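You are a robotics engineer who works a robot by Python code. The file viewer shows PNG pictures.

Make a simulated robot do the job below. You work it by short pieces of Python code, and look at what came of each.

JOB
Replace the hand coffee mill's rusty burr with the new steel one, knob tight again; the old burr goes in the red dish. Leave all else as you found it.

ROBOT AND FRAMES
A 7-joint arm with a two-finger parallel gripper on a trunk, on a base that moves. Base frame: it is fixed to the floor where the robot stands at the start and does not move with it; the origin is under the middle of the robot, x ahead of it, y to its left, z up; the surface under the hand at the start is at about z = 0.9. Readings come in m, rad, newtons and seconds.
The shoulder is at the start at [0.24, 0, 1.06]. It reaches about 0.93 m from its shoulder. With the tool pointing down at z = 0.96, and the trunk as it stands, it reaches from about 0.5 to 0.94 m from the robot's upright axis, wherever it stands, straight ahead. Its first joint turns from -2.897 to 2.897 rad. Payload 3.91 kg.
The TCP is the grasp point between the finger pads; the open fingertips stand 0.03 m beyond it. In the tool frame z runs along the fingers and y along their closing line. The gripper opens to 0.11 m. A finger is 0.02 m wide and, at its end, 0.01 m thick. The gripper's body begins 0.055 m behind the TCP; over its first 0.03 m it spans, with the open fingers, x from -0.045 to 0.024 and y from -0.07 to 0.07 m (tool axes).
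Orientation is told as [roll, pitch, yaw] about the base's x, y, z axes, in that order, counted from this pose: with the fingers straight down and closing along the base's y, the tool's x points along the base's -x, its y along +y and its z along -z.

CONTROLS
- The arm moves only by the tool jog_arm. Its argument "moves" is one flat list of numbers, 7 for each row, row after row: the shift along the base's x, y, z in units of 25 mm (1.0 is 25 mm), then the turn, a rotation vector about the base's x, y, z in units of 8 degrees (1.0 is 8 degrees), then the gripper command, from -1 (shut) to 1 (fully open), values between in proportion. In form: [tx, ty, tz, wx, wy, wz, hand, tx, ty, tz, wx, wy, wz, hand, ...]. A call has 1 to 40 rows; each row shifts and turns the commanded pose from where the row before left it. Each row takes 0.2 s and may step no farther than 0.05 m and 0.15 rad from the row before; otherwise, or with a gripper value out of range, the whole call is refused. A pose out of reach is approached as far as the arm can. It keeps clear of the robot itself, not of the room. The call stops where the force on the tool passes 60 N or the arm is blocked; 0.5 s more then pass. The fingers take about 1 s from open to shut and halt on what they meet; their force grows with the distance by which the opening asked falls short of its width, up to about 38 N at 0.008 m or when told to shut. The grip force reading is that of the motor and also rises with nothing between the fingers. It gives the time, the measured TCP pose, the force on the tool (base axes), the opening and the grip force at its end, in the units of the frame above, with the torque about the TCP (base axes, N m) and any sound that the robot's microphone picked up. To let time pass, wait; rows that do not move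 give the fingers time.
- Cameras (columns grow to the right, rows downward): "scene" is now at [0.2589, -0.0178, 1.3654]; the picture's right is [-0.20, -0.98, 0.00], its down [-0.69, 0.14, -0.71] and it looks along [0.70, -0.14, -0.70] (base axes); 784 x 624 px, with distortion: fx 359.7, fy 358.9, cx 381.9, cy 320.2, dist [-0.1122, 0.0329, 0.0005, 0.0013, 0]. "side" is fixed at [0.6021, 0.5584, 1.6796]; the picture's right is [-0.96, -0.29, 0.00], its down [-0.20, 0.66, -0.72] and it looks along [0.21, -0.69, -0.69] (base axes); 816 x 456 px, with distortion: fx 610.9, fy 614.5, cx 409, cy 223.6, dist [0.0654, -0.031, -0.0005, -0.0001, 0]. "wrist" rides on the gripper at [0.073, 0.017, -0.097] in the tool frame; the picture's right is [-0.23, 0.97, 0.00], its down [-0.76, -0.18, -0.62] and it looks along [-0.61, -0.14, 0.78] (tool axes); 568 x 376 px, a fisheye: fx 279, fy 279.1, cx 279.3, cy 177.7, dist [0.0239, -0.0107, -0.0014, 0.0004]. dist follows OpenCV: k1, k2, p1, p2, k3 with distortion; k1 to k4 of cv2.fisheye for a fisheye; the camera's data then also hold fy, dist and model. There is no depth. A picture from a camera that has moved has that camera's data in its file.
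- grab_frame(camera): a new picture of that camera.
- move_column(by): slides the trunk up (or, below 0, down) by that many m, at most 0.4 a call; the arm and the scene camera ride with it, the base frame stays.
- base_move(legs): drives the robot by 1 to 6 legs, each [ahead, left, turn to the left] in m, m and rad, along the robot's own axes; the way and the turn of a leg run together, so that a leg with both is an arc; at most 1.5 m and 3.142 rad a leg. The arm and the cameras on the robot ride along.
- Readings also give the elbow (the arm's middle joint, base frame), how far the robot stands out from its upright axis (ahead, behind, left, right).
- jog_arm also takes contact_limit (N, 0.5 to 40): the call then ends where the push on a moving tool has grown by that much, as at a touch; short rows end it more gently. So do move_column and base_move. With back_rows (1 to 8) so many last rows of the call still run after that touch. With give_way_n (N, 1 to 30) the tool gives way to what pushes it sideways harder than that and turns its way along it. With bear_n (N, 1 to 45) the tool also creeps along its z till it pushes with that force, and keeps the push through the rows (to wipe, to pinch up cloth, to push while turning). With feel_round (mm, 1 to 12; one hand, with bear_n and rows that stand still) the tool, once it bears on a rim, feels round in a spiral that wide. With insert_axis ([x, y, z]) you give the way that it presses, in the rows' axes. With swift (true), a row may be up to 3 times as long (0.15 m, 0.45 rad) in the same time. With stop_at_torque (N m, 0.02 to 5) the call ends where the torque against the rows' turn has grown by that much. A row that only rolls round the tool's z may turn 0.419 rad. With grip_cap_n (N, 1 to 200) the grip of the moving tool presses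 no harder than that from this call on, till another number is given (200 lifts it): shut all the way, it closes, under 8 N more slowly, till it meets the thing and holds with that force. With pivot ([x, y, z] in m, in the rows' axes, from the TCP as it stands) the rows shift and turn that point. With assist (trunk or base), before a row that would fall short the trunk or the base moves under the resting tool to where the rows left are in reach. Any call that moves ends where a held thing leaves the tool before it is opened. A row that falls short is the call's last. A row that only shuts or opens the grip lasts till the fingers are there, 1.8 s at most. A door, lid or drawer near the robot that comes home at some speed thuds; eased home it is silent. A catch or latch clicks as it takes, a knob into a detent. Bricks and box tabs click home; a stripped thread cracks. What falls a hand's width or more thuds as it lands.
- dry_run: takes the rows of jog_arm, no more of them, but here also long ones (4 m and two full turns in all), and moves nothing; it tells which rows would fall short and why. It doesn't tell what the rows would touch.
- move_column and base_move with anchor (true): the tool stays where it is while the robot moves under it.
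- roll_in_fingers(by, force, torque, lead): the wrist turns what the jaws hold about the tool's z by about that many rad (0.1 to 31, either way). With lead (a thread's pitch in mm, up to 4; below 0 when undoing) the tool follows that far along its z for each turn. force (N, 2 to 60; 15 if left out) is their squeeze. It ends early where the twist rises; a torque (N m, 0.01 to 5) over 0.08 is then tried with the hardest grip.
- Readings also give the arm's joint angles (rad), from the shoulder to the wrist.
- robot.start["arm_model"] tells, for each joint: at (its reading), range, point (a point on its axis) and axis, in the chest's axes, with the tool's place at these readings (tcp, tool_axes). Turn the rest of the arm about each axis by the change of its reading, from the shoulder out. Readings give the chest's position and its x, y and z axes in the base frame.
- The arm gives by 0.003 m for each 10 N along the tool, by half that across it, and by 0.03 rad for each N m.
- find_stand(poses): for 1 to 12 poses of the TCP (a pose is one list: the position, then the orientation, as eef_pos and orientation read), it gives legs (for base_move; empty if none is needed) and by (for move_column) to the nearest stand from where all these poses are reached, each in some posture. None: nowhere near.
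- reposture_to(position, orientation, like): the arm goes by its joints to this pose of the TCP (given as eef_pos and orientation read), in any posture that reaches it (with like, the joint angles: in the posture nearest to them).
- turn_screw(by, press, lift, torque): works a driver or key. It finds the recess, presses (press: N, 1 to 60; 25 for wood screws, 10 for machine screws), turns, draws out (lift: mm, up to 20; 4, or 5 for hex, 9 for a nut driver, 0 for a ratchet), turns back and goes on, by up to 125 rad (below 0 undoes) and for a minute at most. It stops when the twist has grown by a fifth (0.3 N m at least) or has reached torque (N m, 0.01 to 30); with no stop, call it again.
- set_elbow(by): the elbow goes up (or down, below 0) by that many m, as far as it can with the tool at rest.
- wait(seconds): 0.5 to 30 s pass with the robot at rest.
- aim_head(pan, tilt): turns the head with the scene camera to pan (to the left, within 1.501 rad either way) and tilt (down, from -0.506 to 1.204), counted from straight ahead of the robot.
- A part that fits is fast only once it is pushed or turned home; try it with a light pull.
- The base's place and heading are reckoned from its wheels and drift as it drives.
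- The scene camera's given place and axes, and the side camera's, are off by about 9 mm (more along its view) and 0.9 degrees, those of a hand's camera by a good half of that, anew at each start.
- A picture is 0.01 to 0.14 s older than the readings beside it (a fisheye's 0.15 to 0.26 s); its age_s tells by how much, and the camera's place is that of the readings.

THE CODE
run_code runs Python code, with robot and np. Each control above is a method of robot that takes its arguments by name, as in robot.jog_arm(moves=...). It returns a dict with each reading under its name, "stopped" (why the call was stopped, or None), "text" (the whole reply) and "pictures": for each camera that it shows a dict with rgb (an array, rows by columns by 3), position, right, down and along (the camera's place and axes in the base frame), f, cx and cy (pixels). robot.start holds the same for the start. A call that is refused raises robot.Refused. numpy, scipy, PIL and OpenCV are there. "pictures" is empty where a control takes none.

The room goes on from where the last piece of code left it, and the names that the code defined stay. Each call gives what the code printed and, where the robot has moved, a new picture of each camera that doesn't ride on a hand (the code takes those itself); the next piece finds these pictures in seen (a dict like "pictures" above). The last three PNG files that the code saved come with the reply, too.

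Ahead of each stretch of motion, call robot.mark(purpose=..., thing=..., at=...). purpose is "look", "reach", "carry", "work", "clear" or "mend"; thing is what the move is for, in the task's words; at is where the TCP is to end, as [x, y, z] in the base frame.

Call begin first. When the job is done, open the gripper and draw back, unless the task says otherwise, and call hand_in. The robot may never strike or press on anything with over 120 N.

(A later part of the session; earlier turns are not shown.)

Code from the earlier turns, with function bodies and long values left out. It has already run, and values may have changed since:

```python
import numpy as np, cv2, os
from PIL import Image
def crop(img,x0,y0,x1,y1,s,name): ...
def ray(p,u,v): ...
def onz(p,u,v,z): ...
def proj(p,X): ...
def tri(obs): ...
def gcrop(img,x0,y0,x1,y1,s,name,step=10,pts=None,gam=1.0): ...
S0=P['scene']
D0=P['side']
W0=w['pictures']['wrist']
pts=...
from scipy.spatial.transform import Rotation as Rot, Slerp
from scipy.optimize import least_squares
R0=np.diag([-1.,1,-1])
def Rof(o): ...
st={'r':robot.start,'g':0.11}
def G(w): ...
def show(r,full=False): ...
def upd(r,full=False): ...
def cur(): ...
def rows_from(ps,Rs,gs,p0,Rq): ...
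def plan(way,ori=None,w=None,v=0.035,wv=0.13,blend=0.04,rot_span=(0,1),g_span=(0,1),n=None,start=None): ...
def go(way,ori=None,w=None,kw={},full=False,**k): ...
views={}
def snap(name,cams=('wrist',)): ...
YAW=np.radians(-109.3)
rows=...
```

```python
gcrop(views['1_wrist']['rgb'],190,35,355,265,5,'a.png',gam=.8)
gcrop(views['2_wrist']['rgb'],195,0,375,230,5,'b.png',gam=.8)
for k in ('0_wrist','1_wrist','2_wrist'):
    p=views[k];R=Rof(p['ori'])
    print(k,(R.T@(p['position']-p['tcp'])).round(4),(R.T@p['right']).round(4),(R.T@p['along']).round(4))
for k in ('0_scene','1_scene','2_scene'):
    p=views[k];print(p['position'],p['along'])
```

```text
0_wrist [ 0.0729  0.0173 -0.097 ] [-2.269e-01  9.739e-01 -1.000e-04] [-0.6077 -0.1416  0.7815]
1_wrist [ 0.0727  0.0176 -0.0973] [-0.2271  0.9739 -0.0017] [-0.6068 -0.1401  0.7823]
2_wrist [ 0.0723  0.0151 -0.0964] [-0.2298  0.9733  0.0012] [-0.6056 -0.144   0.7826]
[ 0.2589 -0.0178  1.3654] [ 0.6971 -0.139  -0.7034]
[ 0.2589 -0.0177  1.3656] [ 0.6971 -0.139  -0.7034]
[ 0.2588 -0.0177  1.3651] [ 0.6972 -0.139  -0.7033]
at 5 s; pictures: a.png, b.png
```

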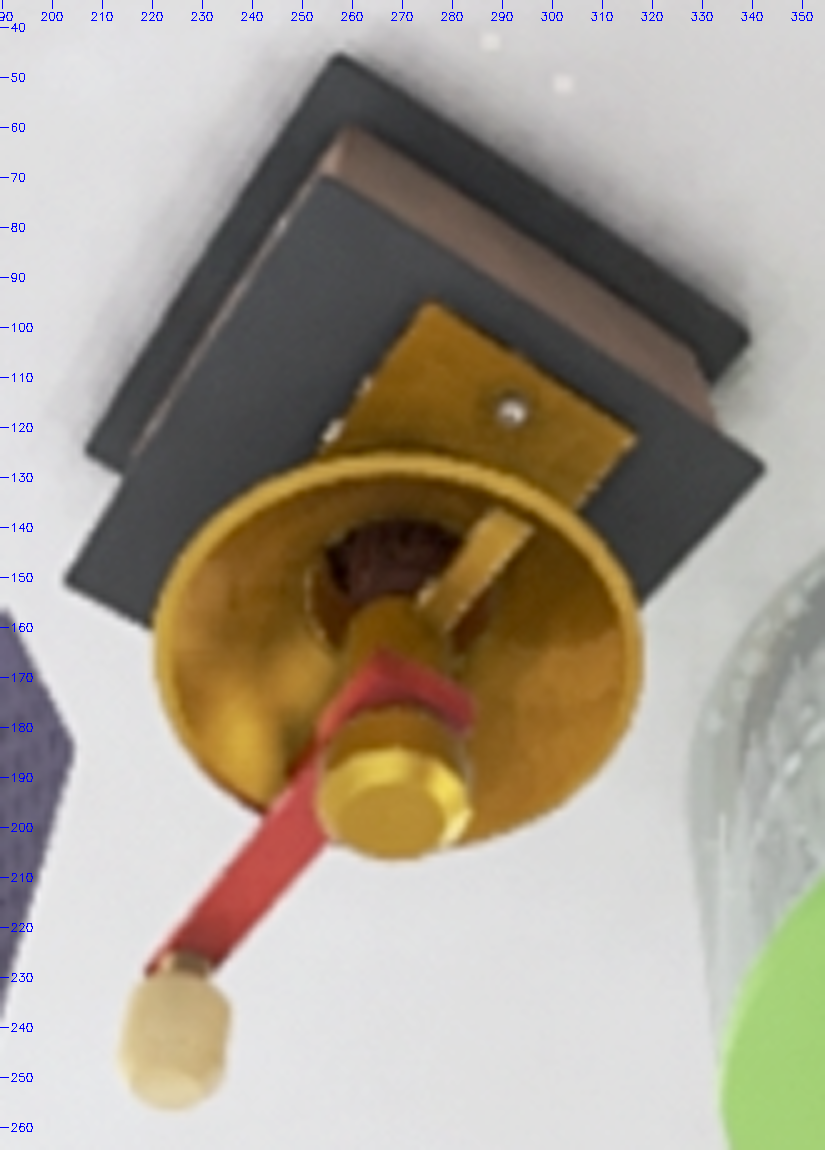

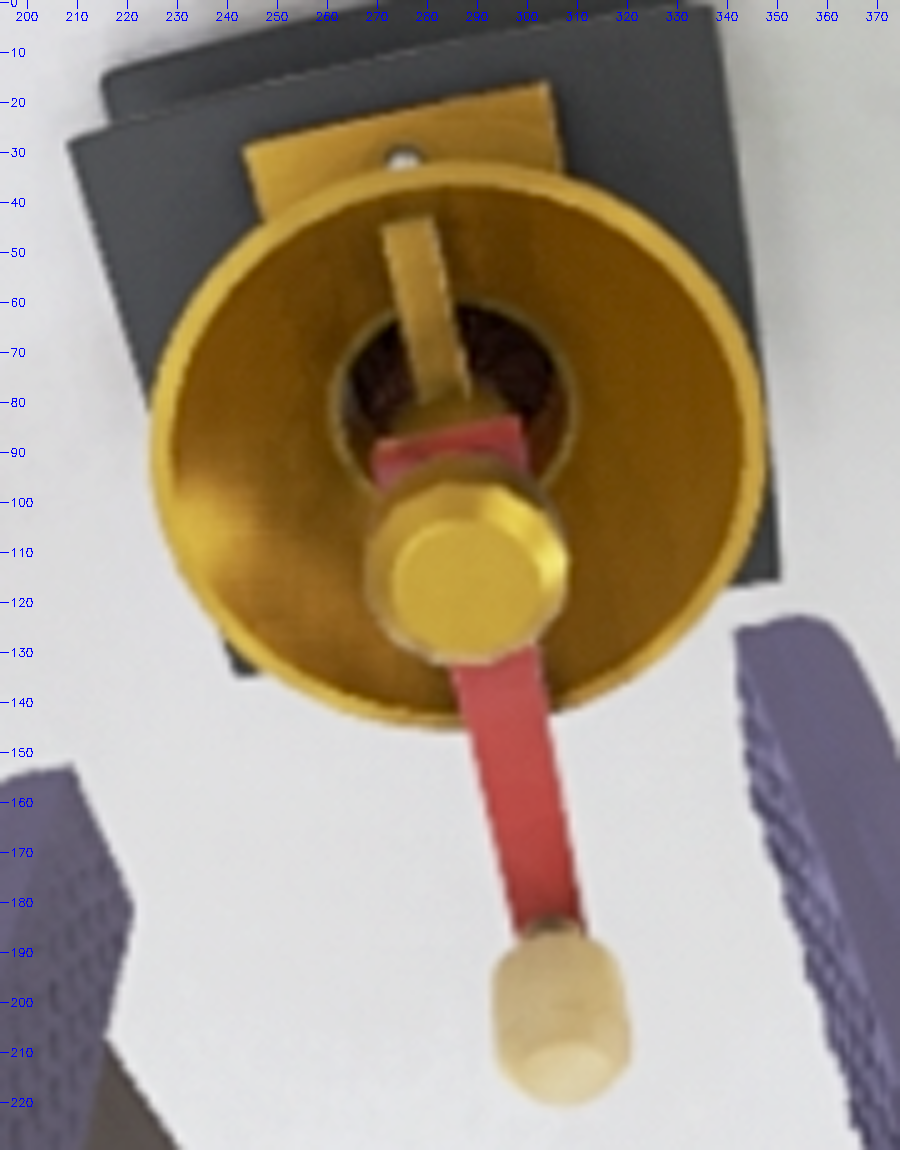

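```python
old=views['2_wrist']['position'].copy()
snap('2',('wrist',)); print(old,views['2_wrist']['position'],views['2_wrist']['along'])
def tile(items,name,s,step=10,gam=1.0):
    ims=[]
    for img,x0,y0,x1,y1,*pp in items:
        gcrop(img,x0,y0,x1,y1,s,'/tmp/_t.png',step=step,gam=gam,pts=pp[0] if pp else None); ims.append(np.array(Image.open('/tmp/_t.png')))
    H=max(i.shape[0] for i in ims)
    Image.fromarray(np.hstack([np.pad(i,((0,H-i.shape[0]),(0,4),(0,0))) for i in ims])).save(name)
tile([(views['0_wrist']['rgb'],145,150,195,200),(views['0_wrist']['rgb'],375,105,425,165),(views['1_wrist']['rgb'],165,145,215,200),(views['1_wrist']['rgb'],350,110,400,165)],'a.png',7)
tile([(views['2_scene']['rgb'],475,165,530,215),(views['2_side']['rgb'],470,80,550,135),(views['1_scene']['rgb'],400,150,480,215)],'b.png',7)
tile([(views['0_scene']['rgb'],230,195,275,240),(views['0_scene']['rgb'],370,185,410,225),(views['0_side']['rgb'],570,210,610,250),(views['1_side']['rgb'],470,90,570,160)],'c.png',6)
```

```text
[ 0.7336 -0.1994  1.2681] [ 0.7336 -0.1994  1.2681] [-0.3372 -0.5255 -0.7811]
at 5 s; pictures: b.png, _t.png, c.png
```

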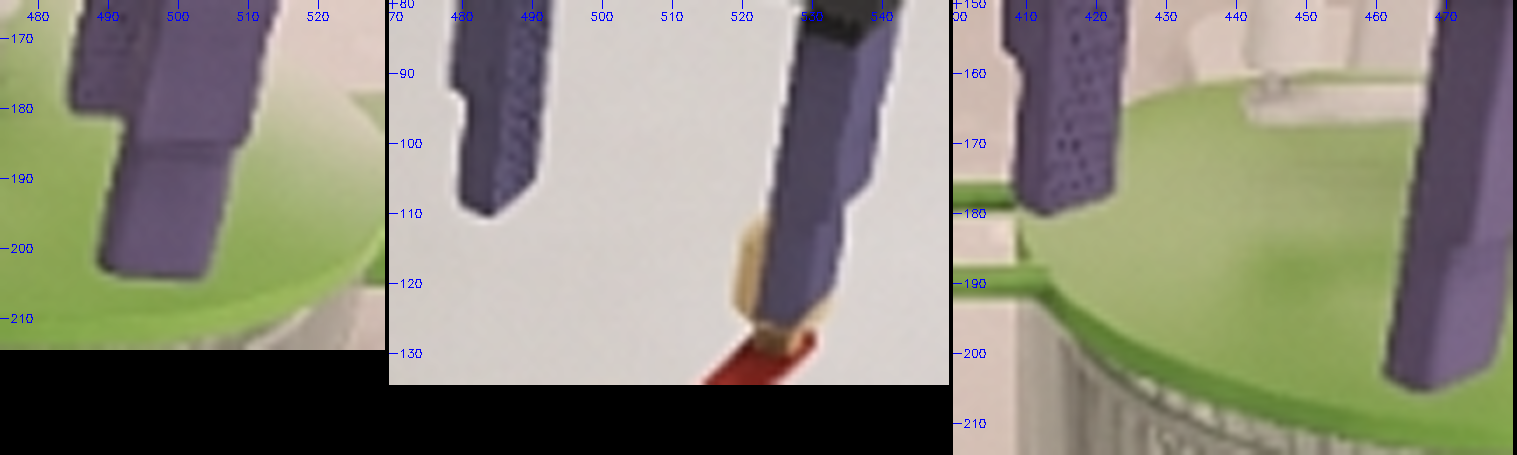

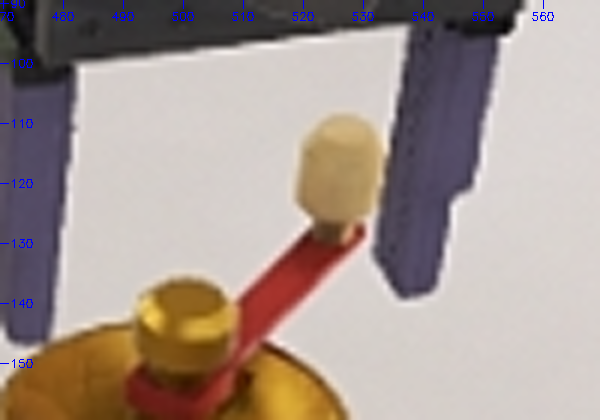

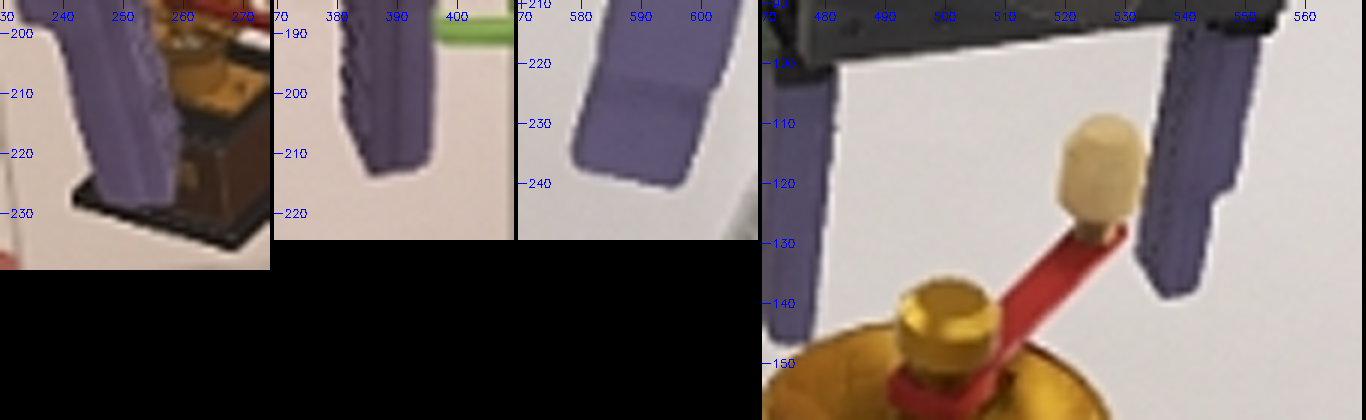

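```python
def gimg(img,x0,y0,x1,y1,s,step=10,pts=None,gam=1.0):
    x0,y0=max(0,x0),max(0,y0)
    a=img[y0:y1,x0:x1]
    if gam!=1: a=(255*(a/255.)**gam).astype(np.uint8)
    a=cv2.resize(a,None,fx=s,fy=s,interpolation=cv2.INTER_CUBIC).copy()
    for x in range((x0+step-1)//step*step,x1,step):
        X=int((x-x0+.5)*s); cv2.line(a,(X,0),(X,8),(0,0,255),1); cv2.putText(a,str(x),(X-12,20),0,.38,(0,0,255),1)
    for y in range((y0+step-1)//step*step,y1,step):
        Y=int((y-y0+.5)*s); cv2.line(a,(0,Y),(8,Y),(0,0,255),1); cv2.putText(a,str(y),(10,Y+4),0,.38,(0,0,255),1)
    if pts is not None:
        for u,v in pts:
            if np.isfinite(u) and abs(u)<5000 and abs(v)<5000: cv2.circle(a,(int((u-x0+.5)*s),int((v-y0+.5)*s)),1,(0,255,0),-1)
    return a
def gcrop(img,x0,y0,x1,y1,s,name,**k): Image.fromarray(gimg(img,x0,y0,x1,y1,s,**k)).save(name)
def tile(items,name,s,step=10,gam=1.0):
    ims=[gimg(img,x0,y0,x1,y1,s,step=step,gam=gam,pts=pp[0] if pp else None) for img,x0,y0,x1,y1,*pp in items]
    H=max(i.shape[0] for i in ims)
    Image.fromarray(np.hstack([np.pad(i,((0,H-i.shape[0]),(0,4),(0,0))) for i in ims])).save(name)
tile([(views['0_wrist']['rgb'],145,150,195,200),(views['0_wrist']['rgb'],375,105,425,165),(views['1_wrist']['rgb'],165,145,215,200),(views['1_wrist']['rgb'],350,110,400,165)],'a.png',7,gam=.7)
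tile([(views['2_wrist']['rgb'],180,145,230,200),(views['2_wrist']['rgb'],330,110,380,170)],'b.png',10,gam=.7)
```

```text
at 5 s; pictures: a.png, b.png
```

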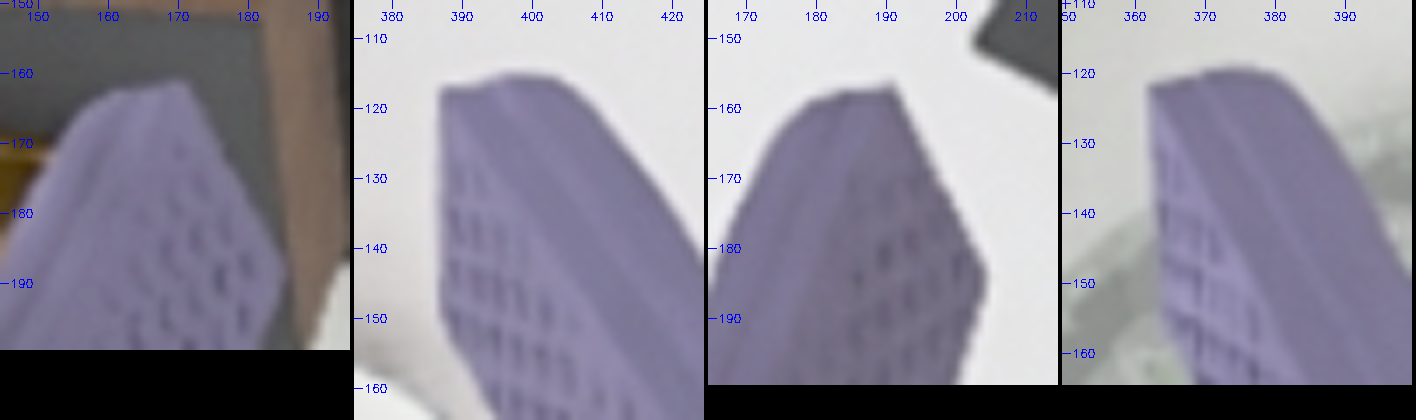

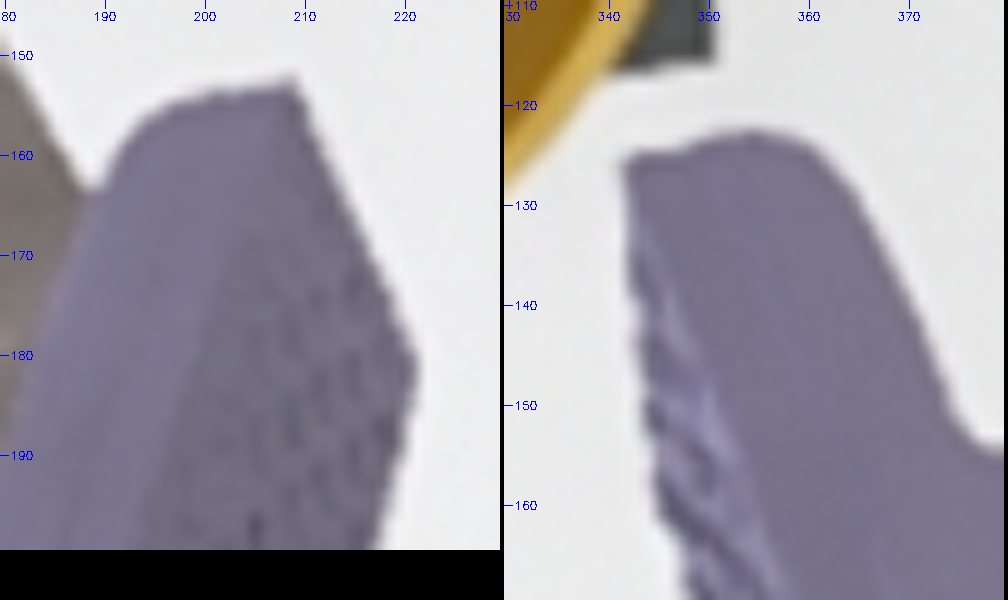

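```python
def Rc(p): return np.array([p['right'],p['down'],p['along']]).T   # cam->base
CT=np.array([0.0729,0.0173,-0.097]); CR=R0.T@Rc(views['0_wrist'])
u_,_,vt_=np.linalg.svd(CR);CR=u_@vt_
def toolpose(p):
    R=Rc(p)@CR.T; return np.array(p['position'])-R@CT,R
for k in('0_wrist','1_wrist','2_wrist'):
    t,R=toolpose(views[k]);print(k,t.round(4),views[k]['tcp'],Rot.from_matrix(R@R0.T).as_euler('xyz').round(4))
def corr(p,c):
    q=dict(p);R=Rc(p);q['position']=np.array(p['position'])+R@c[:3];R=R@Rot.from_rotvec(c[3:6]).as_matrix()
    q['right'],q['down'],q['along']=R.T;return q
OBS={'0_scene':{k:v[0] for k,v in pts.items()},'0_side':{k:v[1] for k,v in pts.items()},
'0_wrist':{'topFL':(182.3,152.5),'topFR':(110.2,148),'plateFR':(117.5,167.8),'cardBR':(278.3,242.8)},
'1_wrist':{'topFL':(255,69.5),'topFR':(202.3,150.5),'topBL':(343,128.2),'plateFL':(275.8,94.3),'plateBL':(317,122.3),'pinL':(292,117.3),'knobtop':(268.5,198),'woodtop':(223,252.3)},
'2_wrist':{'topFL':(208,28.2),'topBL':(337.3,0.3),'topBR':(350.8,115.5),'topFR':(241.3,134.7),'plateFL':(243.3,29.2),'plateBL':(304.3,16.2),'pinL':(275.2,32.5),'knobtop':(287.8,116),'woodtop':(307.3,214.3)}}
del OBS['0_wrist']['cardBR']
FING={'0_wrist':[(171,161),(185.6,188.5),(386.7,117),(386.8,149.5)],'1_wrist':[(191,156.2),(204.6,184.3),(361.8,121.8),(363.5,154.5)],'2_wrist':[(209,152),(221.5,181),(341.2,125.5),(344.5,159)]}
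# fingertip inner corners in fixed cameras: (view, wrist view, sx, sy, uv)
FFIX=[('2_side','2_wrist',1,1,(484.2,110.7)),('2_side','2_wrist',-1,1,(490.8,105)),('2_side','2_wrist',1,-1,(522,125)),('2_scene','2_wrist',1,-1,(488.2,202.5)),
('1_scene','1_wrist',1,1,(413,180.7)),('1_scene','1_wrist',-1,1,(422.7,177.3)),('1_scene','1_wrist',1,-1,(460.7,203.7)),('0_scene','0_wrist',1,-1,(385,214.3)),('0_scene','0_wrist',1,1,(258.5,228.7))]
names=['cx','cy','yaw','zt','a','pa','pb','zp','pin','zpin','zk','wr','wa','zw','ba','z0','fx','fz','fo']
x0=np.r_[np.zeros(18),[0.696,-0.266,-0.337,0.991,0.061,0.028,0.052,0.998,0.042,1.005,1.094,0.087,0,1.102,0.068,0.905,0.01,0.03,0.0],np.zeros(18)]
def model(m):
    c,s=np.cos(m['yaw']),np.sin(m['yaw'])
    f=lambda a,l,z:np.array([m['cx']+c*a-s*l,m['cy']+s*a+c*l,z])
    a,pa,pb=m['a'],m['pa'],m['pb']
    return {'topFL':f(-a,a,m['zt']),'topFR':f(-a,-a,m['zt']),'topBL':f(a,a,m['zt']),'topBR':f(a,-a,m['zt']),'plateFL':f(-pa,pb,m['zp']),'plateBL':f(pa,pb,m['zp']),'plateFR':f(-pa,-pb,m['zp']),
    'pinL':f(0,m['pin'],m['zpin']),'knobtop':f(0,0,m['zk']),'woodtop':f(m['wa'],-m['wr'],m['zw']),'baseFLbot':f(-m['ba'],m['ba'],m['z0']),'baseFRbot':f(-m['ba'],-m['ba'],m['z0'])}
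def res(x,verbose=False):
    C={'wrist':x[:6],'scene':x[6:12],'side':x[12:18]};m=dict(zip(names,x[18:37]));M=model(m);r=[]
    pe={k:x[37+6*i:43+6*i] for i,k in enumerate(FING)}
    for k,o in OBS.items():
        p=views[k]
        if k in pe: p=corr(p,pe[k])
        q=corr(p,C[p['cam']])
        for n,uv in o.items():
            e=proj(q,M[n])[0]-uv; r+=list(e/0.5)
            if verbose: print(k,n,e.round(1),end='; ')
    for k,uvs in FING.items():
        p=views[k];t,R=toolpose(p);q=corr(p,C['wrist']);h=p['gw']/2+m['fo']
        X=np.array([[m['fx'],-h,m['fz']],[-m['fx'],-h,m['fz']],[m['fx'],h,m['fz']],[-m['fx'],h,m['fz']]])@R.T+t
        e=proj(q,X)-uvs;r+=list(e.ravel()/0.6)
        if verbose: print('\n',k,e.round(1).tolist())
    for k,wk,sx,sy,uv in FFIX:
        t,R=toolpose(corr(views[wk],pe[wk]));X=t+R@[sx*m['fx'],sy*(views[wk]['gw']/2+m['fo']),m['fz']]
        e=proj(corr(views[k],C[views[k]['cam']]),X)[0]-uv;r+=list(e/1.0)
        if verbose: print(k,e.round(1),end='; ')
    r+=list(x[:3]/0.004)+list(x[3:6]/0.007)+list(x[6:9]/0.007)+list(x[9:12]/0.012)+list(x[12:15]/0.007)+list(x[15:18]/0.012)
    r+=[(m['fz']-0.03)/0.001,m['fo']/0.001]
    for e in pe.values(): r+=list(e[:3]/0.0004)+list(e[3:]/0.0015)
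    return np.array(r)
sol=least_squares(res,x0,loss='soft_l1',x_scale=0.01);res(sol.x,True)
cov=np.linalg.inv(sol.jac.T@sol.jac);sd=np.sqrt(np.diag(cov))
print('\n',sol.cost,sol.x[:18].round(4).reshape(3,6))
for n,v,s in zip(names,sol.x[18:],sd[18:]): print(n,round(v,4),round(s,4))
```

```text
0_wrist [ 0.5548 -0.0214  1.2316] [ 0.5548 -0.0214  1.2316] [-0.  0.  0.]
1_wrist [ 0.6814 -0.1793  1.1856] [ 0.6809 -0.1794  1.1854] [ 9.0000e-04  6.0000e-03 -1.0842e+00]
2_wrist [ 0.6928 -0.2623  1.1711] [ 0.6953 -0.2628  1.1719] [-0.0028  0.     -1.909 ]
0_scene knobtop [ 0.1 -0.3]; 0_scene woodtop [-0.1 -0.4]; 0_scene pinL [-0.2  0.3]; 0_scene topFL [ 0.1 -0.5]; 0_scene topFR [0.1 0.4]; 0_scene topBL [0.1 0.4]; 0_scene plateFL [0.1 0. ]; 0_scene plateBL [0.6 0.1]; 0_scene plateFR [0.  0.4]; 0_scene baseFLbot [-0.6 -1. ]; 0_scene baseFRbot [-0.3  0.2]; 0_side knobtop [0.1 0.1]; 0_side woodtop [-0.   0.3]; 0_side pinL [-0.1 -0.1]; 0_side topFL [ 0.2 -0.1]; 0_side topFR [0.4 0.1]; 0_side topBL [-0.2 -0.1]; 0_side plateFL [-0.4  0.1]; 0_side plateBL [-0.3 -0.4]; 0_side plateFR [ 0.5 -0.3]; 0_side baseFLbot [0.1 0. ]; 0_side baseFRbot [0.  0.1]; 0_wrist topFL [-0.4  0.8]; 0_wrist topFR [ 0.1 -0.4]; 0_wrist plateFR [ 0.2 -0.1]; 1_wrist topFL [-0.1 -0.2]; 1_wrist topFR [0.1 0.2]; 1_wrist topBL [0.  0.2]; 1_wrist plateFL [-0.   0.8]; 1_wrist plateBL [ 0.1 -0.1]; 1_wrist pinL [0.3 0.2]; 1_wrist knobtop [-0.1 -0.1]; 1_wrist woodtop [-0.4 -0.3]; 2_wrist topFL [ 0.  -0.3]; 2_wrist topBL [-0.8 -0.1]; 2_wrist topBR [ 0.2 -0.6]; 2_wrist topFR [0.9 0.2]; 2_wrist plateFL [-0.2 -0.1]; 2_wrist plateBL [-0.5 -0. ]; 2_wrist pinL [0.1 0.1]; 2_wrist knobtop [ 0. -0.]; 2_wrist woodtop [0.3 0.1]; 
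 0_wrist [[-0.2, -0.1], [-0.2, -0.5], [-0.5, 0.7], [-0.2, 1.0]]

 1_wrist [[0.1, -0.0], [0.2, 0.0], [0.0, -0.1], [0.4, 0.1]]

 2_wrist [[-0.1, 0.1], [0.3, 0.1], [-0.0, -0.1], [0.3, -0.9]]
2_side [-0.1  0.2]; 2_side [-0.5  0.3]; 2_side [-0.3 -0.3]; 2_scene [-0.4 -1.4]; 1_scene [-0.7  0. ]; 1_scene [-0.2 -0.1]; 1_scene [ 0.1 -0.2]; 0_scene [0.2 0.2]; 0_scene [0.3 0.5]; 
 25.543704002006173 [[-0.0005 -0.0085  0.0064  0.0034  0.008   0.0007]
 [-0.0009  0.0051  0.0026 -0.0015 -0.0015  0.0086]
 [-0.0055 -0.001  -0.0018  0.0009  0.003   0.0105]]
cx 0.6965 0.0005
cy -0.2689 0.0007
yaw -0.3486 0.0036
zt 0.9854 0.0017
a 0.0614 0.0003
pa 0.0282 0.0003
pb 0.0518 0.0004
zp 0.9925 0.0017
pin 0.0425 0.0005
zpin 0.9987 0.0018
zk 1.0887 0.0014
wr 0.0874 0.001
wa -0.0006 0.0005
zw 1.0962 0.0016
ba 0.0694 0.0006
z0 0.9058 0.0021
fx 0.0097 0.0001
fz 0.0296 0.0011
fo 0.0009 0.0003
at 5 s; pictures: none, as the robot has not moved
```

```python
CAL={'wrist':sol.x[:6].copy(),'scene':sol.x[6:12].copy(),'side':sol.x[12:18].copy()}
m=dict(zip(names,sol.x[18:37]))
PE={k:sol.x[37+6*i:43+6*i].copy() for i,k in enumerate(FING)}
def V(k):
    p=views[k]
    if k in PE: p=corr(p,PE[k])
    return corr(p,CAL[p['cam']])
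def circ(c,r,z,n=60): 
    t=np.linspace(0,2*np.pi,n,endpoint=False);return np.c_[c[0]+r*np.cos(t),c[1]+r*np.sin(t),np.full(n,z)]
def M2B(a,l,z):
    c,s=np.cos(m['yaw']),np.sin(m['yaw']);return np.array([m['cx']+c*a-s*l,m['cy']+s*a+c*l,z])
def B2M(X):
    c,s=np.cos(m['yaw']),np.sin(m['yaw']);d=np.array(X[:2])-[m['cx'],m['cy']];return np.array([c*d[0]+s*d[1],-s*d[0]+c*d[1],X[2]])
C0=(m['cx'],m['cy'])
# crank corners
for nm,o in {'hubFLbot':[('0_side',501.5,160.8),('1_wrist',265.5,164),('2_wrist',269.3,87.5),('0_scene',479,244.3)],
 'hubBLbot':[('0_side',490.5,156),('1_wrist',284.5,174.5),('2_wrist',298.5,82.5)],
 'hubFLtop':[('0_side',501.8,156.5),('1_wrist',265,170.5),('2_wrist',269,93),('0_scene',479.5,238.7)],
 'armendFbot':[('0_scene',549.3,248.5),('0_wrist',80.8,201.7)],
 'armendFtop':[('0_scene',550,246),('0_side',530.5,127.3)],
 'spokeF':[('1_wrist',288,136.3),('2_wrist',271.3,44.5),('0_scene',457.5,248.3)],'spokeB':[('1_wrist',296.3,140),('2_wrist',281.3,42.8)]}.items():
    X,r=tri([(V(k),u,v) for k,u,v in o]);print(nm,B2M(X).round(4),r)
def ov(X,name,s=5):
    tile([(views[k]['rgb'],*b,proj(V(k),X)) for k,b in (('0_scene',(445,210,525,295)),('0_side',(460,125,535,210)),('1_wrist',(215,120,325,215)))],name,s,gam=.75)
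X=np.vstack([circ(C0,0.0135,1.0855,30),circ(C0,0.0135,1.074,30),circ(C0,0.048,1.051),circ(C0,0.0255,m['zp'],40),circ(C0,0.011,1.036,30)])
ov(X,'a.png',6)
gcrop(views['2_wrist']['rgb'],215,20,360,160,6,'b.png',pts=proj(V('2_wrist'),X))
```

```text
hubFLbot [-0.011   0.0104  1.0567] [0.0003, 0.0005, 0.0008, 0.0003]
hubBLbot [0.0108 0.0104 1.0572] [0.0007, 0.0003, 0.0006]
hubFLtop [-0.011   0.0106  1.0665] [0.0005, 0.001, 0.0001, 0.0006]
armendFbot [-0.0042 -0.0988  1.0558] [0.0001, 0.0001]
armendFtop [-0.0063 -0.0975  1.0611] [0.0006, 0.0006]
spokeF [-0.0042  0.0403  1.0411] [0.0014, 0.001, 0.0009]
spokeB [0.0045 0.0396 1.0387] [0.0001, 0.0001]
at 5 s; pictures: a.png, b.png
```

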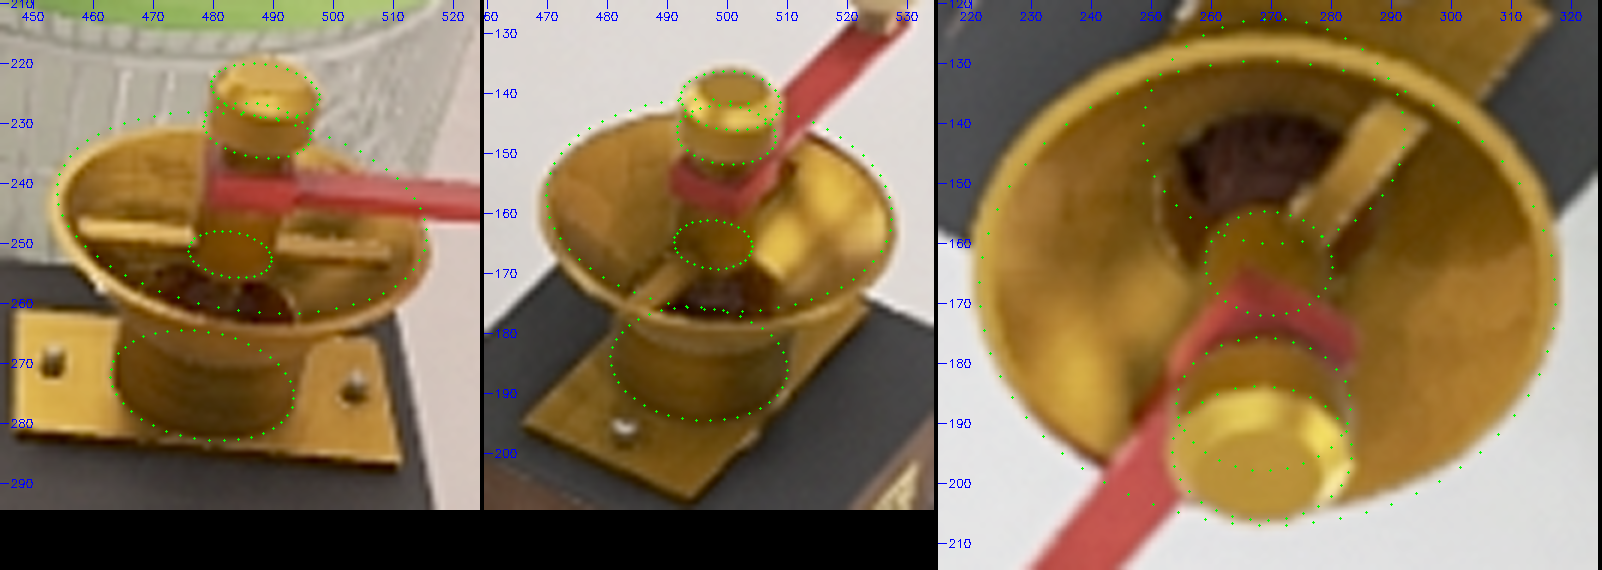

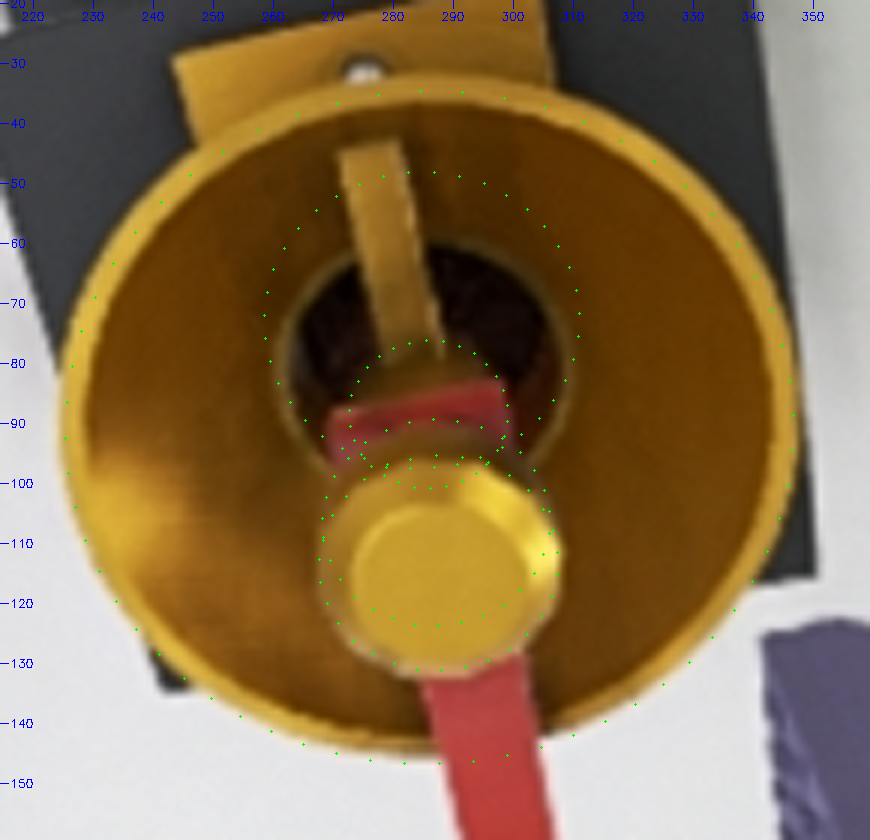

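```python
YAW=m['yaw']-np.pi/2
def sync():
    """pose at rest, from the hand camera's given place (no motion)"""
    p=robot.grab_frame(camera='wrist')['pictures']['wrist'];t,R=toolpose(p)
    st['r']=dict(st['r']);st['r']['eef_pos']=t.round(4).tolist();st['r']['orientation']=Rot.from_matrix(R@R0.T).as_euler('xyz').round(4).tolist()
    print('rest',st['r']['eef_pos'],st['r']['orientation'])
sync()
go([[m['cx'],m['cy'],1.135],[m['cx'],m['cy'],1.102]],[0,0,YAW],0.042,v=0.02)
sync()
snap('3',('wrist','scene','side'))
X=np.vstack([circ(C0,0.0135,1.0855,30),circ(C0,0.0105,m['zk'],30),circ(C0,0.0485,1.047),list(model(m).values())])
gcrop(views['3_wrist']['rgb'],170,0,400,260,4,'b.png',pts=proj(V('3_wrist'),X))
```

```text
rest [0.6928, -0.2623, 1.1711] [-0.0028, 0.0, -1.909]
t 6.3 pos [0.6986, -0.2699, 1.1016] ori [0.004, -0.003, -1.918] F [-0.3, 0.6, 0.0] T [0.0, 0.03, -0.03] w 0.0416 ff 0.0 stop None
rest [0.698, -0.2684, 1.1023] [0.0022, -0.0031, -1.9177]
at 6 s; pictures: scene, side, b.png
```

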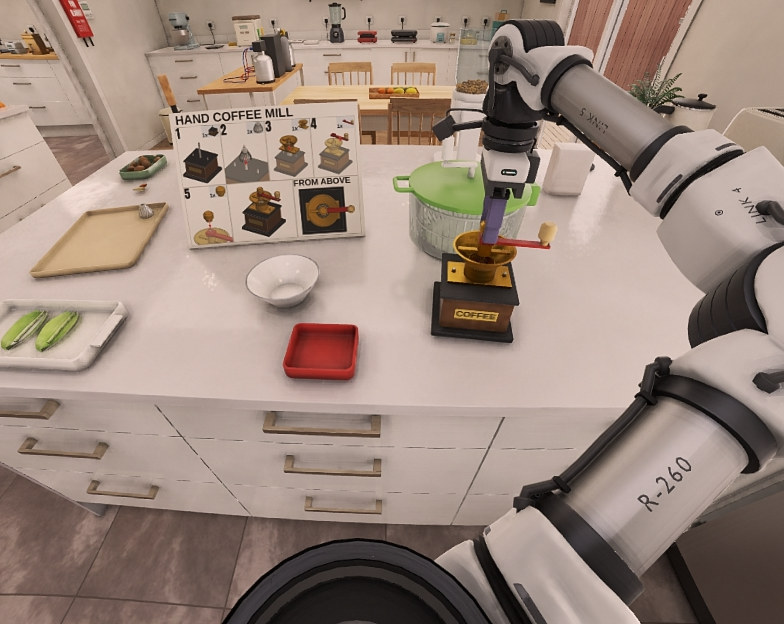

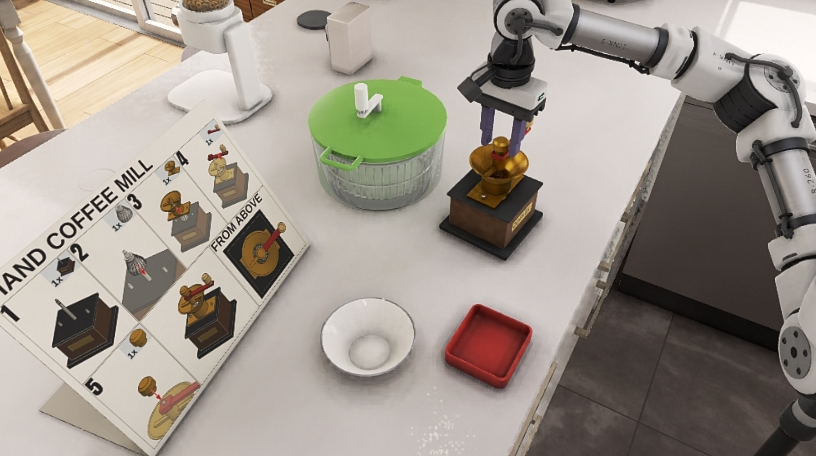

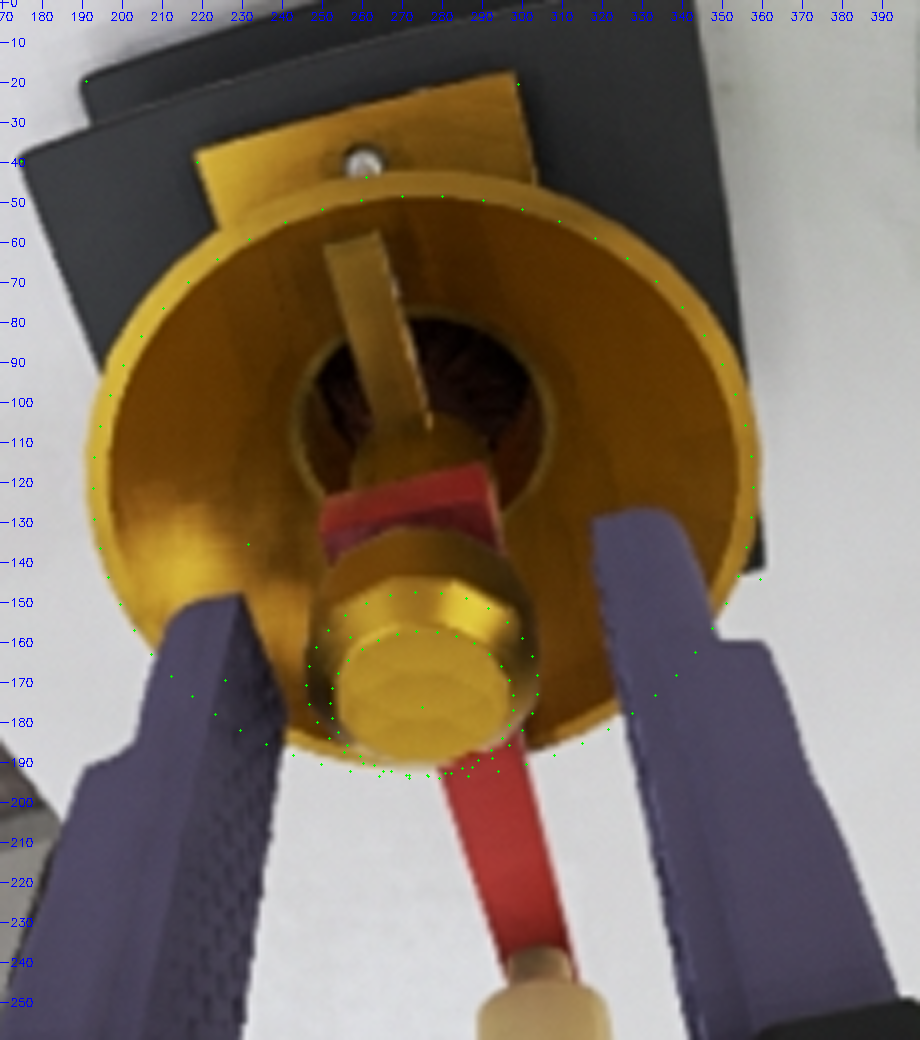

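```python
OBS['3_wrist']={'topFL':(174,38.5),'topBR':(360.6,141.6),'plateFL':(217.8,37.2),'plateBL':(298,17),'pinL':(260.3,40.7),'knobtop':(275.3,173.5),'hubFLbot':(249.3,124),'hubBLbot':(290.5,115)}
OBS['2_wrist'].update({'hubFLbot':(269.3,87.5),'hubBLbot':(298.5,82.5)});OBS['1_wrist'].update({'hubFLbot':(265.5,164),'hubBLbot':(284.5,174.5)})
OBS['0_side'].update({'hubFLbot':(501.5,160.8),'hubBLbot':(490.5,156)});OBS['0_scene'].update({'hubFLbot':(479,244.3)})
FING['3_wrist']=[(230,147.5),(241,177.3),(317.3,129.2),None]
names=['cx','cy','yaw','zt','a','pa','pb','zp','pin','zpin','zk','wr','wa','zw','ba','z0','fx','fz','fo','h','zh']
def model(m):
    c,s=np.cos(m['yaw']),np.sin(m['yaw'])
    f=lambda a,l,z:np.array([m['cx']+c*a-s*l,m['cy']+s*a+c*l,z])
    a,pa,pb=m['a'],m['pa'],m['pb']
    return {'topFL':f(-a,a,m['zt']),'topFR':f(-a,-a,m['zt']),'topBL':f(a,a,m['zt']),'topBR':f(a,-a,m['zt']),'plateFL':f(-pa,pb,m['zp']),'plateBL':f(pa,pb,m['zp']),'plateFR':f(-pa,-pb,m['zp']),
    'pinL':f(0,m['pin'],m['zpin']),'knobtop':f(0,0,m['zk']),'woodtop':f(m['wa'],-m['wr'],m['zw']),'baseFLbot':f(-m['ba'],m['ba'],m['z0']),'baseFRbot':f(-m['ba'],-m['ba'],m['z0']),
    'hubFLbot':f(-m['h'],m['h'],m['zh']),'hubBLbot':f(m['h'],m['h'],m['zh'])}
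NM=len(names)
def res(x,verbose=False):
    C={'wrist':x[:6],'scene':x[6:12],'side':x[12:18]};m=dict(zip(names,x[18:18+NM]));M=model(m);r=[]
    pe={k:x[18+NM+6*i:24+NM+6*i] for i,k in enumerate(FING)}
    for k,o in OBS.items():
        p=views[k]
        if k in pe: p=corr(p,pe[k])
        q=corr(p,C[p['cam']])
        for n,uv in o.items():
            e=proj(q,M[n])[0]-uv; r+=list(e/0.5)
            if verbose and (k>='3' or np.abs(e).max()>0.8): print(k,n,e.round(1),end='; ')
    for k,uvs in FING.items():
        p=views[k];t,R=toolpose(p);q=corr(p,C['wrist']);h=p['gw']/2+m['fo']
        X=np.array([[m['fx'],-h,m['fz']],[-m['fx'],-h,m['fz']],[m['fx'],h,m['fz']],[-m['fx'],h,m['fz']]])@R.T+t
        for Xi,uv in zip(X,uvs):
            if uv is not None:
                e=proj(q,Xi)[0]-uv;r+=list(e/0.6)
                if verbose and k>='3': print('fing',e.round(1),end=';')
    for k,wk,sx,sy,uv in FFIX:
        t,R=toolpose(corr(views[wk],pe[wk]));X=t+R@[sx*m['fx'],sy*(views[wk]['gw']/2+m['fo']),m['fz']]
        e=proj(corr(views[k],C[views[k]['cam']]),X)[0]-uv;r+=list(e/1.0)
    r+=list(x[:3]/0.004)+list(x[3:6]/0.007)+list(x[6:9]/0.007)+list(x[9:12]/0.012)+list(x[12:15]/0.007)+list(x[15:18]/0.012)
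    r+=[(m['fz']-0.03)/0.001,m['fo']/0.001]
    for e in pe.values(): r+=list(e[:3]/0.0008)+list(e[3:]/0.002)
    return np.array(r)
x0=np.r_[sol.x[:37],0.0108,1.057,np.zeros(6*len(FING))]
sol=least_squares(res,x0,loss='soft_l1',x_scale=0.01);res(sol.x,True)
sd=np.sqrt(np.diag(np.linalg.inv(sol.jac.T@sol.jac)))
print('\n',sol.cost,sol.x[:18].round(4).reshape(3,6))
print({n:(round(v,4),round(s,4)) for n,v,s in zip(names,sol.x[18:],sd[18:])})
CAL={'wrist':sol.x[:6].copy(),'scene':sol.x[6:12].copy(),'side':sol.x[12:18].copy()}
m=dict(zip(names,sol.x[18:18+NM]));C0=(m['cx'],m['cy'])
PE={k:sol.x[18+NM+6*i:24+NM+6*i].copy() for i,k in enumerate(FING)}
for k in PE:
    t,R=toolpose(corr(views[k],PE[k]));print(k,t.round(4),Rot.from_matrix(R@R0.T).as_euler('xyz').round(4))
print('knob top in tool',(R.T@(model(m)['knobtop']-t)).round(4))
```

```text
0_scene baseFLbot [-0.5 -0.9]; 2_wrist topFR [1.1 0.4]; 3_wrist topFL [-0.  -0.8]; 3_wrist topBR [-0.4  0.2]; 3_wrist plateFL [0.  0.1]; 3_wrist plateBL [0.2 0.1]; 3_wrist pinL [-0.1  0. ]; 3_wrist knobtop [-0.5 -0.4]; 3_wrist hubFLbot [0.4 0.3]; 3_wrist hubBLbot [0.2 0.4]; fing [ 0.2 -0.2];fing [ 0.8 -0.1];fing [-0.   0.5];
 35.47735508603142 [[-0.0005 -0.0083  0.0066  0.0044  0.0083  0.0008]
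 [-0.0003  0.004   0.0025 -0.0036 -0.0034  0.0065]
 [-0.0041 -0.0006 -0.0018  0.0006  0.0015  0.0072]]
{'cx': (np.float64(0.6968), np.float64(0.0006)), 'cy': (np.float64(-0.2682), np.float64(0.0008)), 'yaw': (np.float64(-0.3436), np.float64(0.0036)), 'zt': (np.float64(0.9854), np.float64(0.0017)), 'a': (np.float64(0.0613), np.float64(0.0003)), 'pa': (np.float64(0.0281), np.float64(0.0002)), 'pb': (np.float64(0.0519), np.float64(0.0003)), 'zp': (np.float64(0.9927), np.float64(0.0017)), 'pin': (np.float64(0.0425), np.float64(0.0004)), 'zpin': (np.float64(0.9988), np.float64(0.0018)), 'zk': (np.float64(1.089), np.float64(0.0015)), 'wr': (np.float64(0.0872), np.float64(0.0009)), 'wa': (np.float64(-0.0007), np.float64(0.0005)), 'zw': (np.float64(1.0961), np.float64(0.0016)), 'ba': (np.float64(0.0694), np.float64(0.0006)), 'z0': (np.float64(0.9058), np.float64(0.0021)), 'fx': (np.float64(0.0097), np.float64(0.0001)), 'fz': (np.float64(0.0296), np.float64(0.0011)), 'fo': (np.float64(0.0009), np.float64(0.0002)), 'h': (np.float64(0.0111), np.float64(0.0002)), 'zh': (np.float64(1.0572), np.float64(0.0015))}
0_wrist [ 0.5552 -0.0213  1.232 ] [ 0.0003 -0.0006 -0.0001]
1_wrist [ 0.6815 -0.1793  1.1855] [ 7.0000e-04  5.7000e-03 -1.0837e+00]
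2_wrist [ 0.6932 -0.2616  1.1708] [-0.0051  0.0024 -1.9036]
3_wrist [ 0.6972 -0.2696  1.1022] [ 0.0025 -0.0042 -1.9195]
knob top in tool [ 0.0012 -0.0009  0.0132]
at 6 s; pictures: none, as the robot has not moved
```

```python
def step(d=(0,0,0),rv=(0,0,0),w=None,n=1,hold=0,full=False,**kw):
    if w is not None: st['g']=w
    row=[float(x) for x in np.r_[np.array(d)/n/0.025,np.array(rv)/n/np.radians(8),G(st['g'])]]
    return upd(robot.jog_arm(moves=row*n+[0,0,0,0,0,0,G(st['g'])]*hold,**kw),full)
step((-0.0004,0.0012,-0.001),(-0.002,0.003,0),w=0.0,n=1,hold=3,full=True)
robot.mark(purpose='work',thing='knob (unscrew it)',at=[0.6968,-0.2682,1.11])
step(rv=(0,0,0.06),n=2,hold=2,full=True)
snap('4',('wrist','scene','side'))
gcrop(views['4_wrist']['rgb'],170,0,400,260,4,'b.png',pts=proj(V('4_wrist'),list(model(m).values())))
```

```text
clock: 7.2
eef_pos: [0.6978, -0.268, 1.0994]
orientation: [0.004, -0.005, -1.918]
force: [-0.8, 0.9, 0.0]
mean force: [-0.55, 0.78, -0.43]
torque: [0.04, -0.03, 0.0]
grip_width: 0.0268
finger_force: 38.4
joint angles: [1.326, 1.962, -1.349, 1.459, -1.201, 1.819, -1.0]
elbow: [0.3532, -0.3138, 1.207]
joints allow a turn about the tool's z of: [0.873, -1.92]
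trunk travel left (down, up): [-0.575, 0.107]
robot x, y, heading: [0.0014, 0.003, 0.003]
stands out: [0.763, 0.34, 0.34, 0.382]
chest position: [0.139, -0.0006, 1.0598]
chest axes: [[1.0, 0.0, 0.0001], [0.0, 1.0, -0.0001], [-0.0001, 0.0001, 1.0]]
head pan, tilt: [-0.197, 0.78]
clock: 8.1
eef_pos: [0.6977, -0.268, 1.0994]
orientation: [0.002, -0.005, -1.859]
force: [0.0, -1.3, 0.3]
mean force: [-0.16, -0.01, -0.32]
torque: [0.04, 0.04, 0.0]
grip_width: 0.0268
finger_force: 37.8
joint angles: [1.325, 1.957, -1.342, 1.461, -1.206, 1.824, -1.058]
elbow: [0.352, -0.31, 1.2021]
joints allow a turn about the tool's z of: [0.873, -1.92]
trunk travel left (down, up): [-0.575, 0.107]
robot x, y, heading: [0.0014, 0.003, 0.003]
stands out: [0.758, 0.34, 0.34, 0.382]
chest position: [0.1391, -0.0007, 1.0598]
chest axes: [[1.0, 0.0, 0.0], [0.0, 1.0, 0.0], [0.0, 0.0, 1.0]]
head pan, tilt: [-0.197, 0.78]
at 8 s; pictures: scene, side, b.png
```

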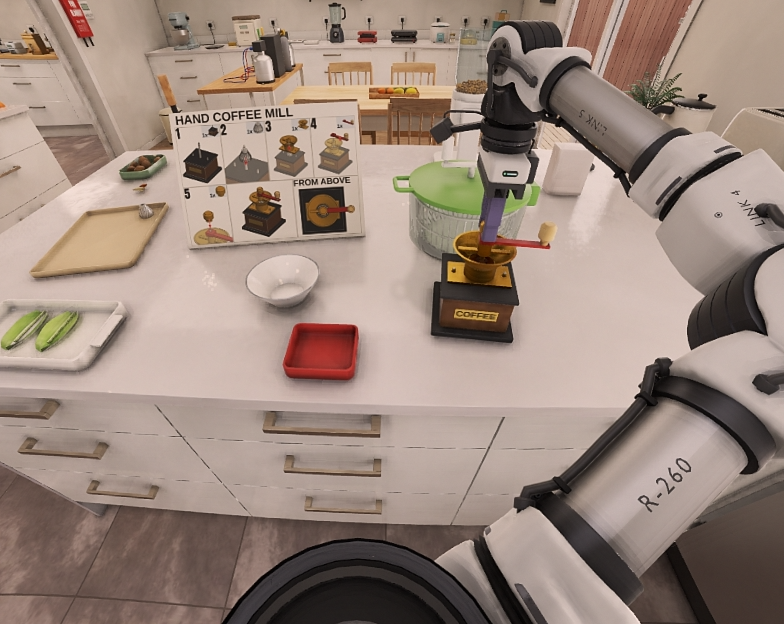

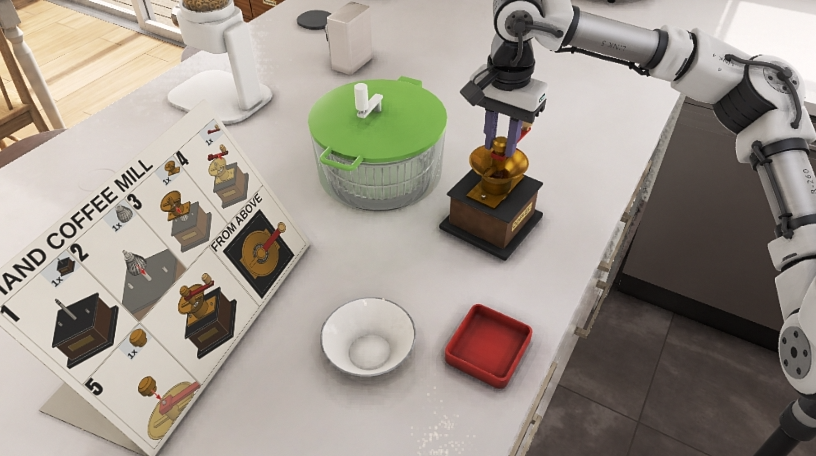

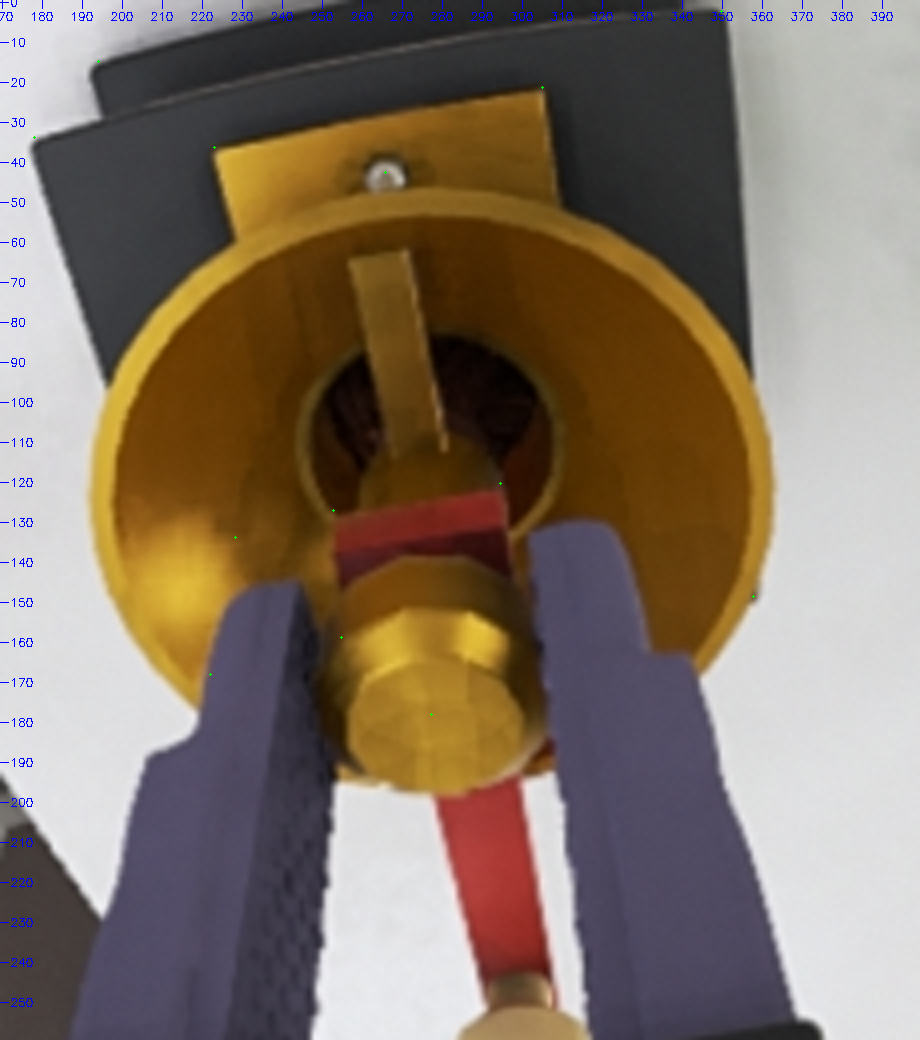

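```python
r=upd(robot.roll_in_fingers(by=-6.3,force=15,lead=-1.5),True)
snap('5',('wrist','scene','side'))
gcrop(views['5_wrist']['rgb'],170,0,400,260,4,'b.png',pts=proj(V('5_wrist'),list(model(m).values())))
tile([(views[k]['rgb'],470,115,535,185) for k in('0_side','4_side','5_side')],'a.png',7,gam=.7)
```

```text
clock: 65.8
eef_pos: [0.6968, -0.269, 1.1002]
orientation: [0.002, -0.013, -0.794]
force: [0.1, 0.9, 1.0]
mean force: [0.15, -0.09, -0.25]
torque: [0.03, 0.02, 0.0]
grip_width: 0.0419
finger_force: 0.0
joint angles: [1.274, 1.778, -1.162, 1.473, -1.398, 1.984, -2.072]
elbow: [0.3751, -0.3254, 1.1505]
trunk travel left (down, up): [-0.579, 0.103]
robot x, y, heading: [0.0014, 0.003, 0.003]
stands out: [0.754, 0.34, 0.34, 0.387]
chest position: [0.1394, 0.0003, 1.0649]
chest axes: [[1.0, 0.0, 0.0], [0.0, 1.0, 0.0], [0.0, 0.0, 1.0]]
head pan, tilt: [-0.197, 0.78]
fingers rolled: -6.301
strokes: 6
at 66 s; pictures: scene, side, b.png, a.png
```

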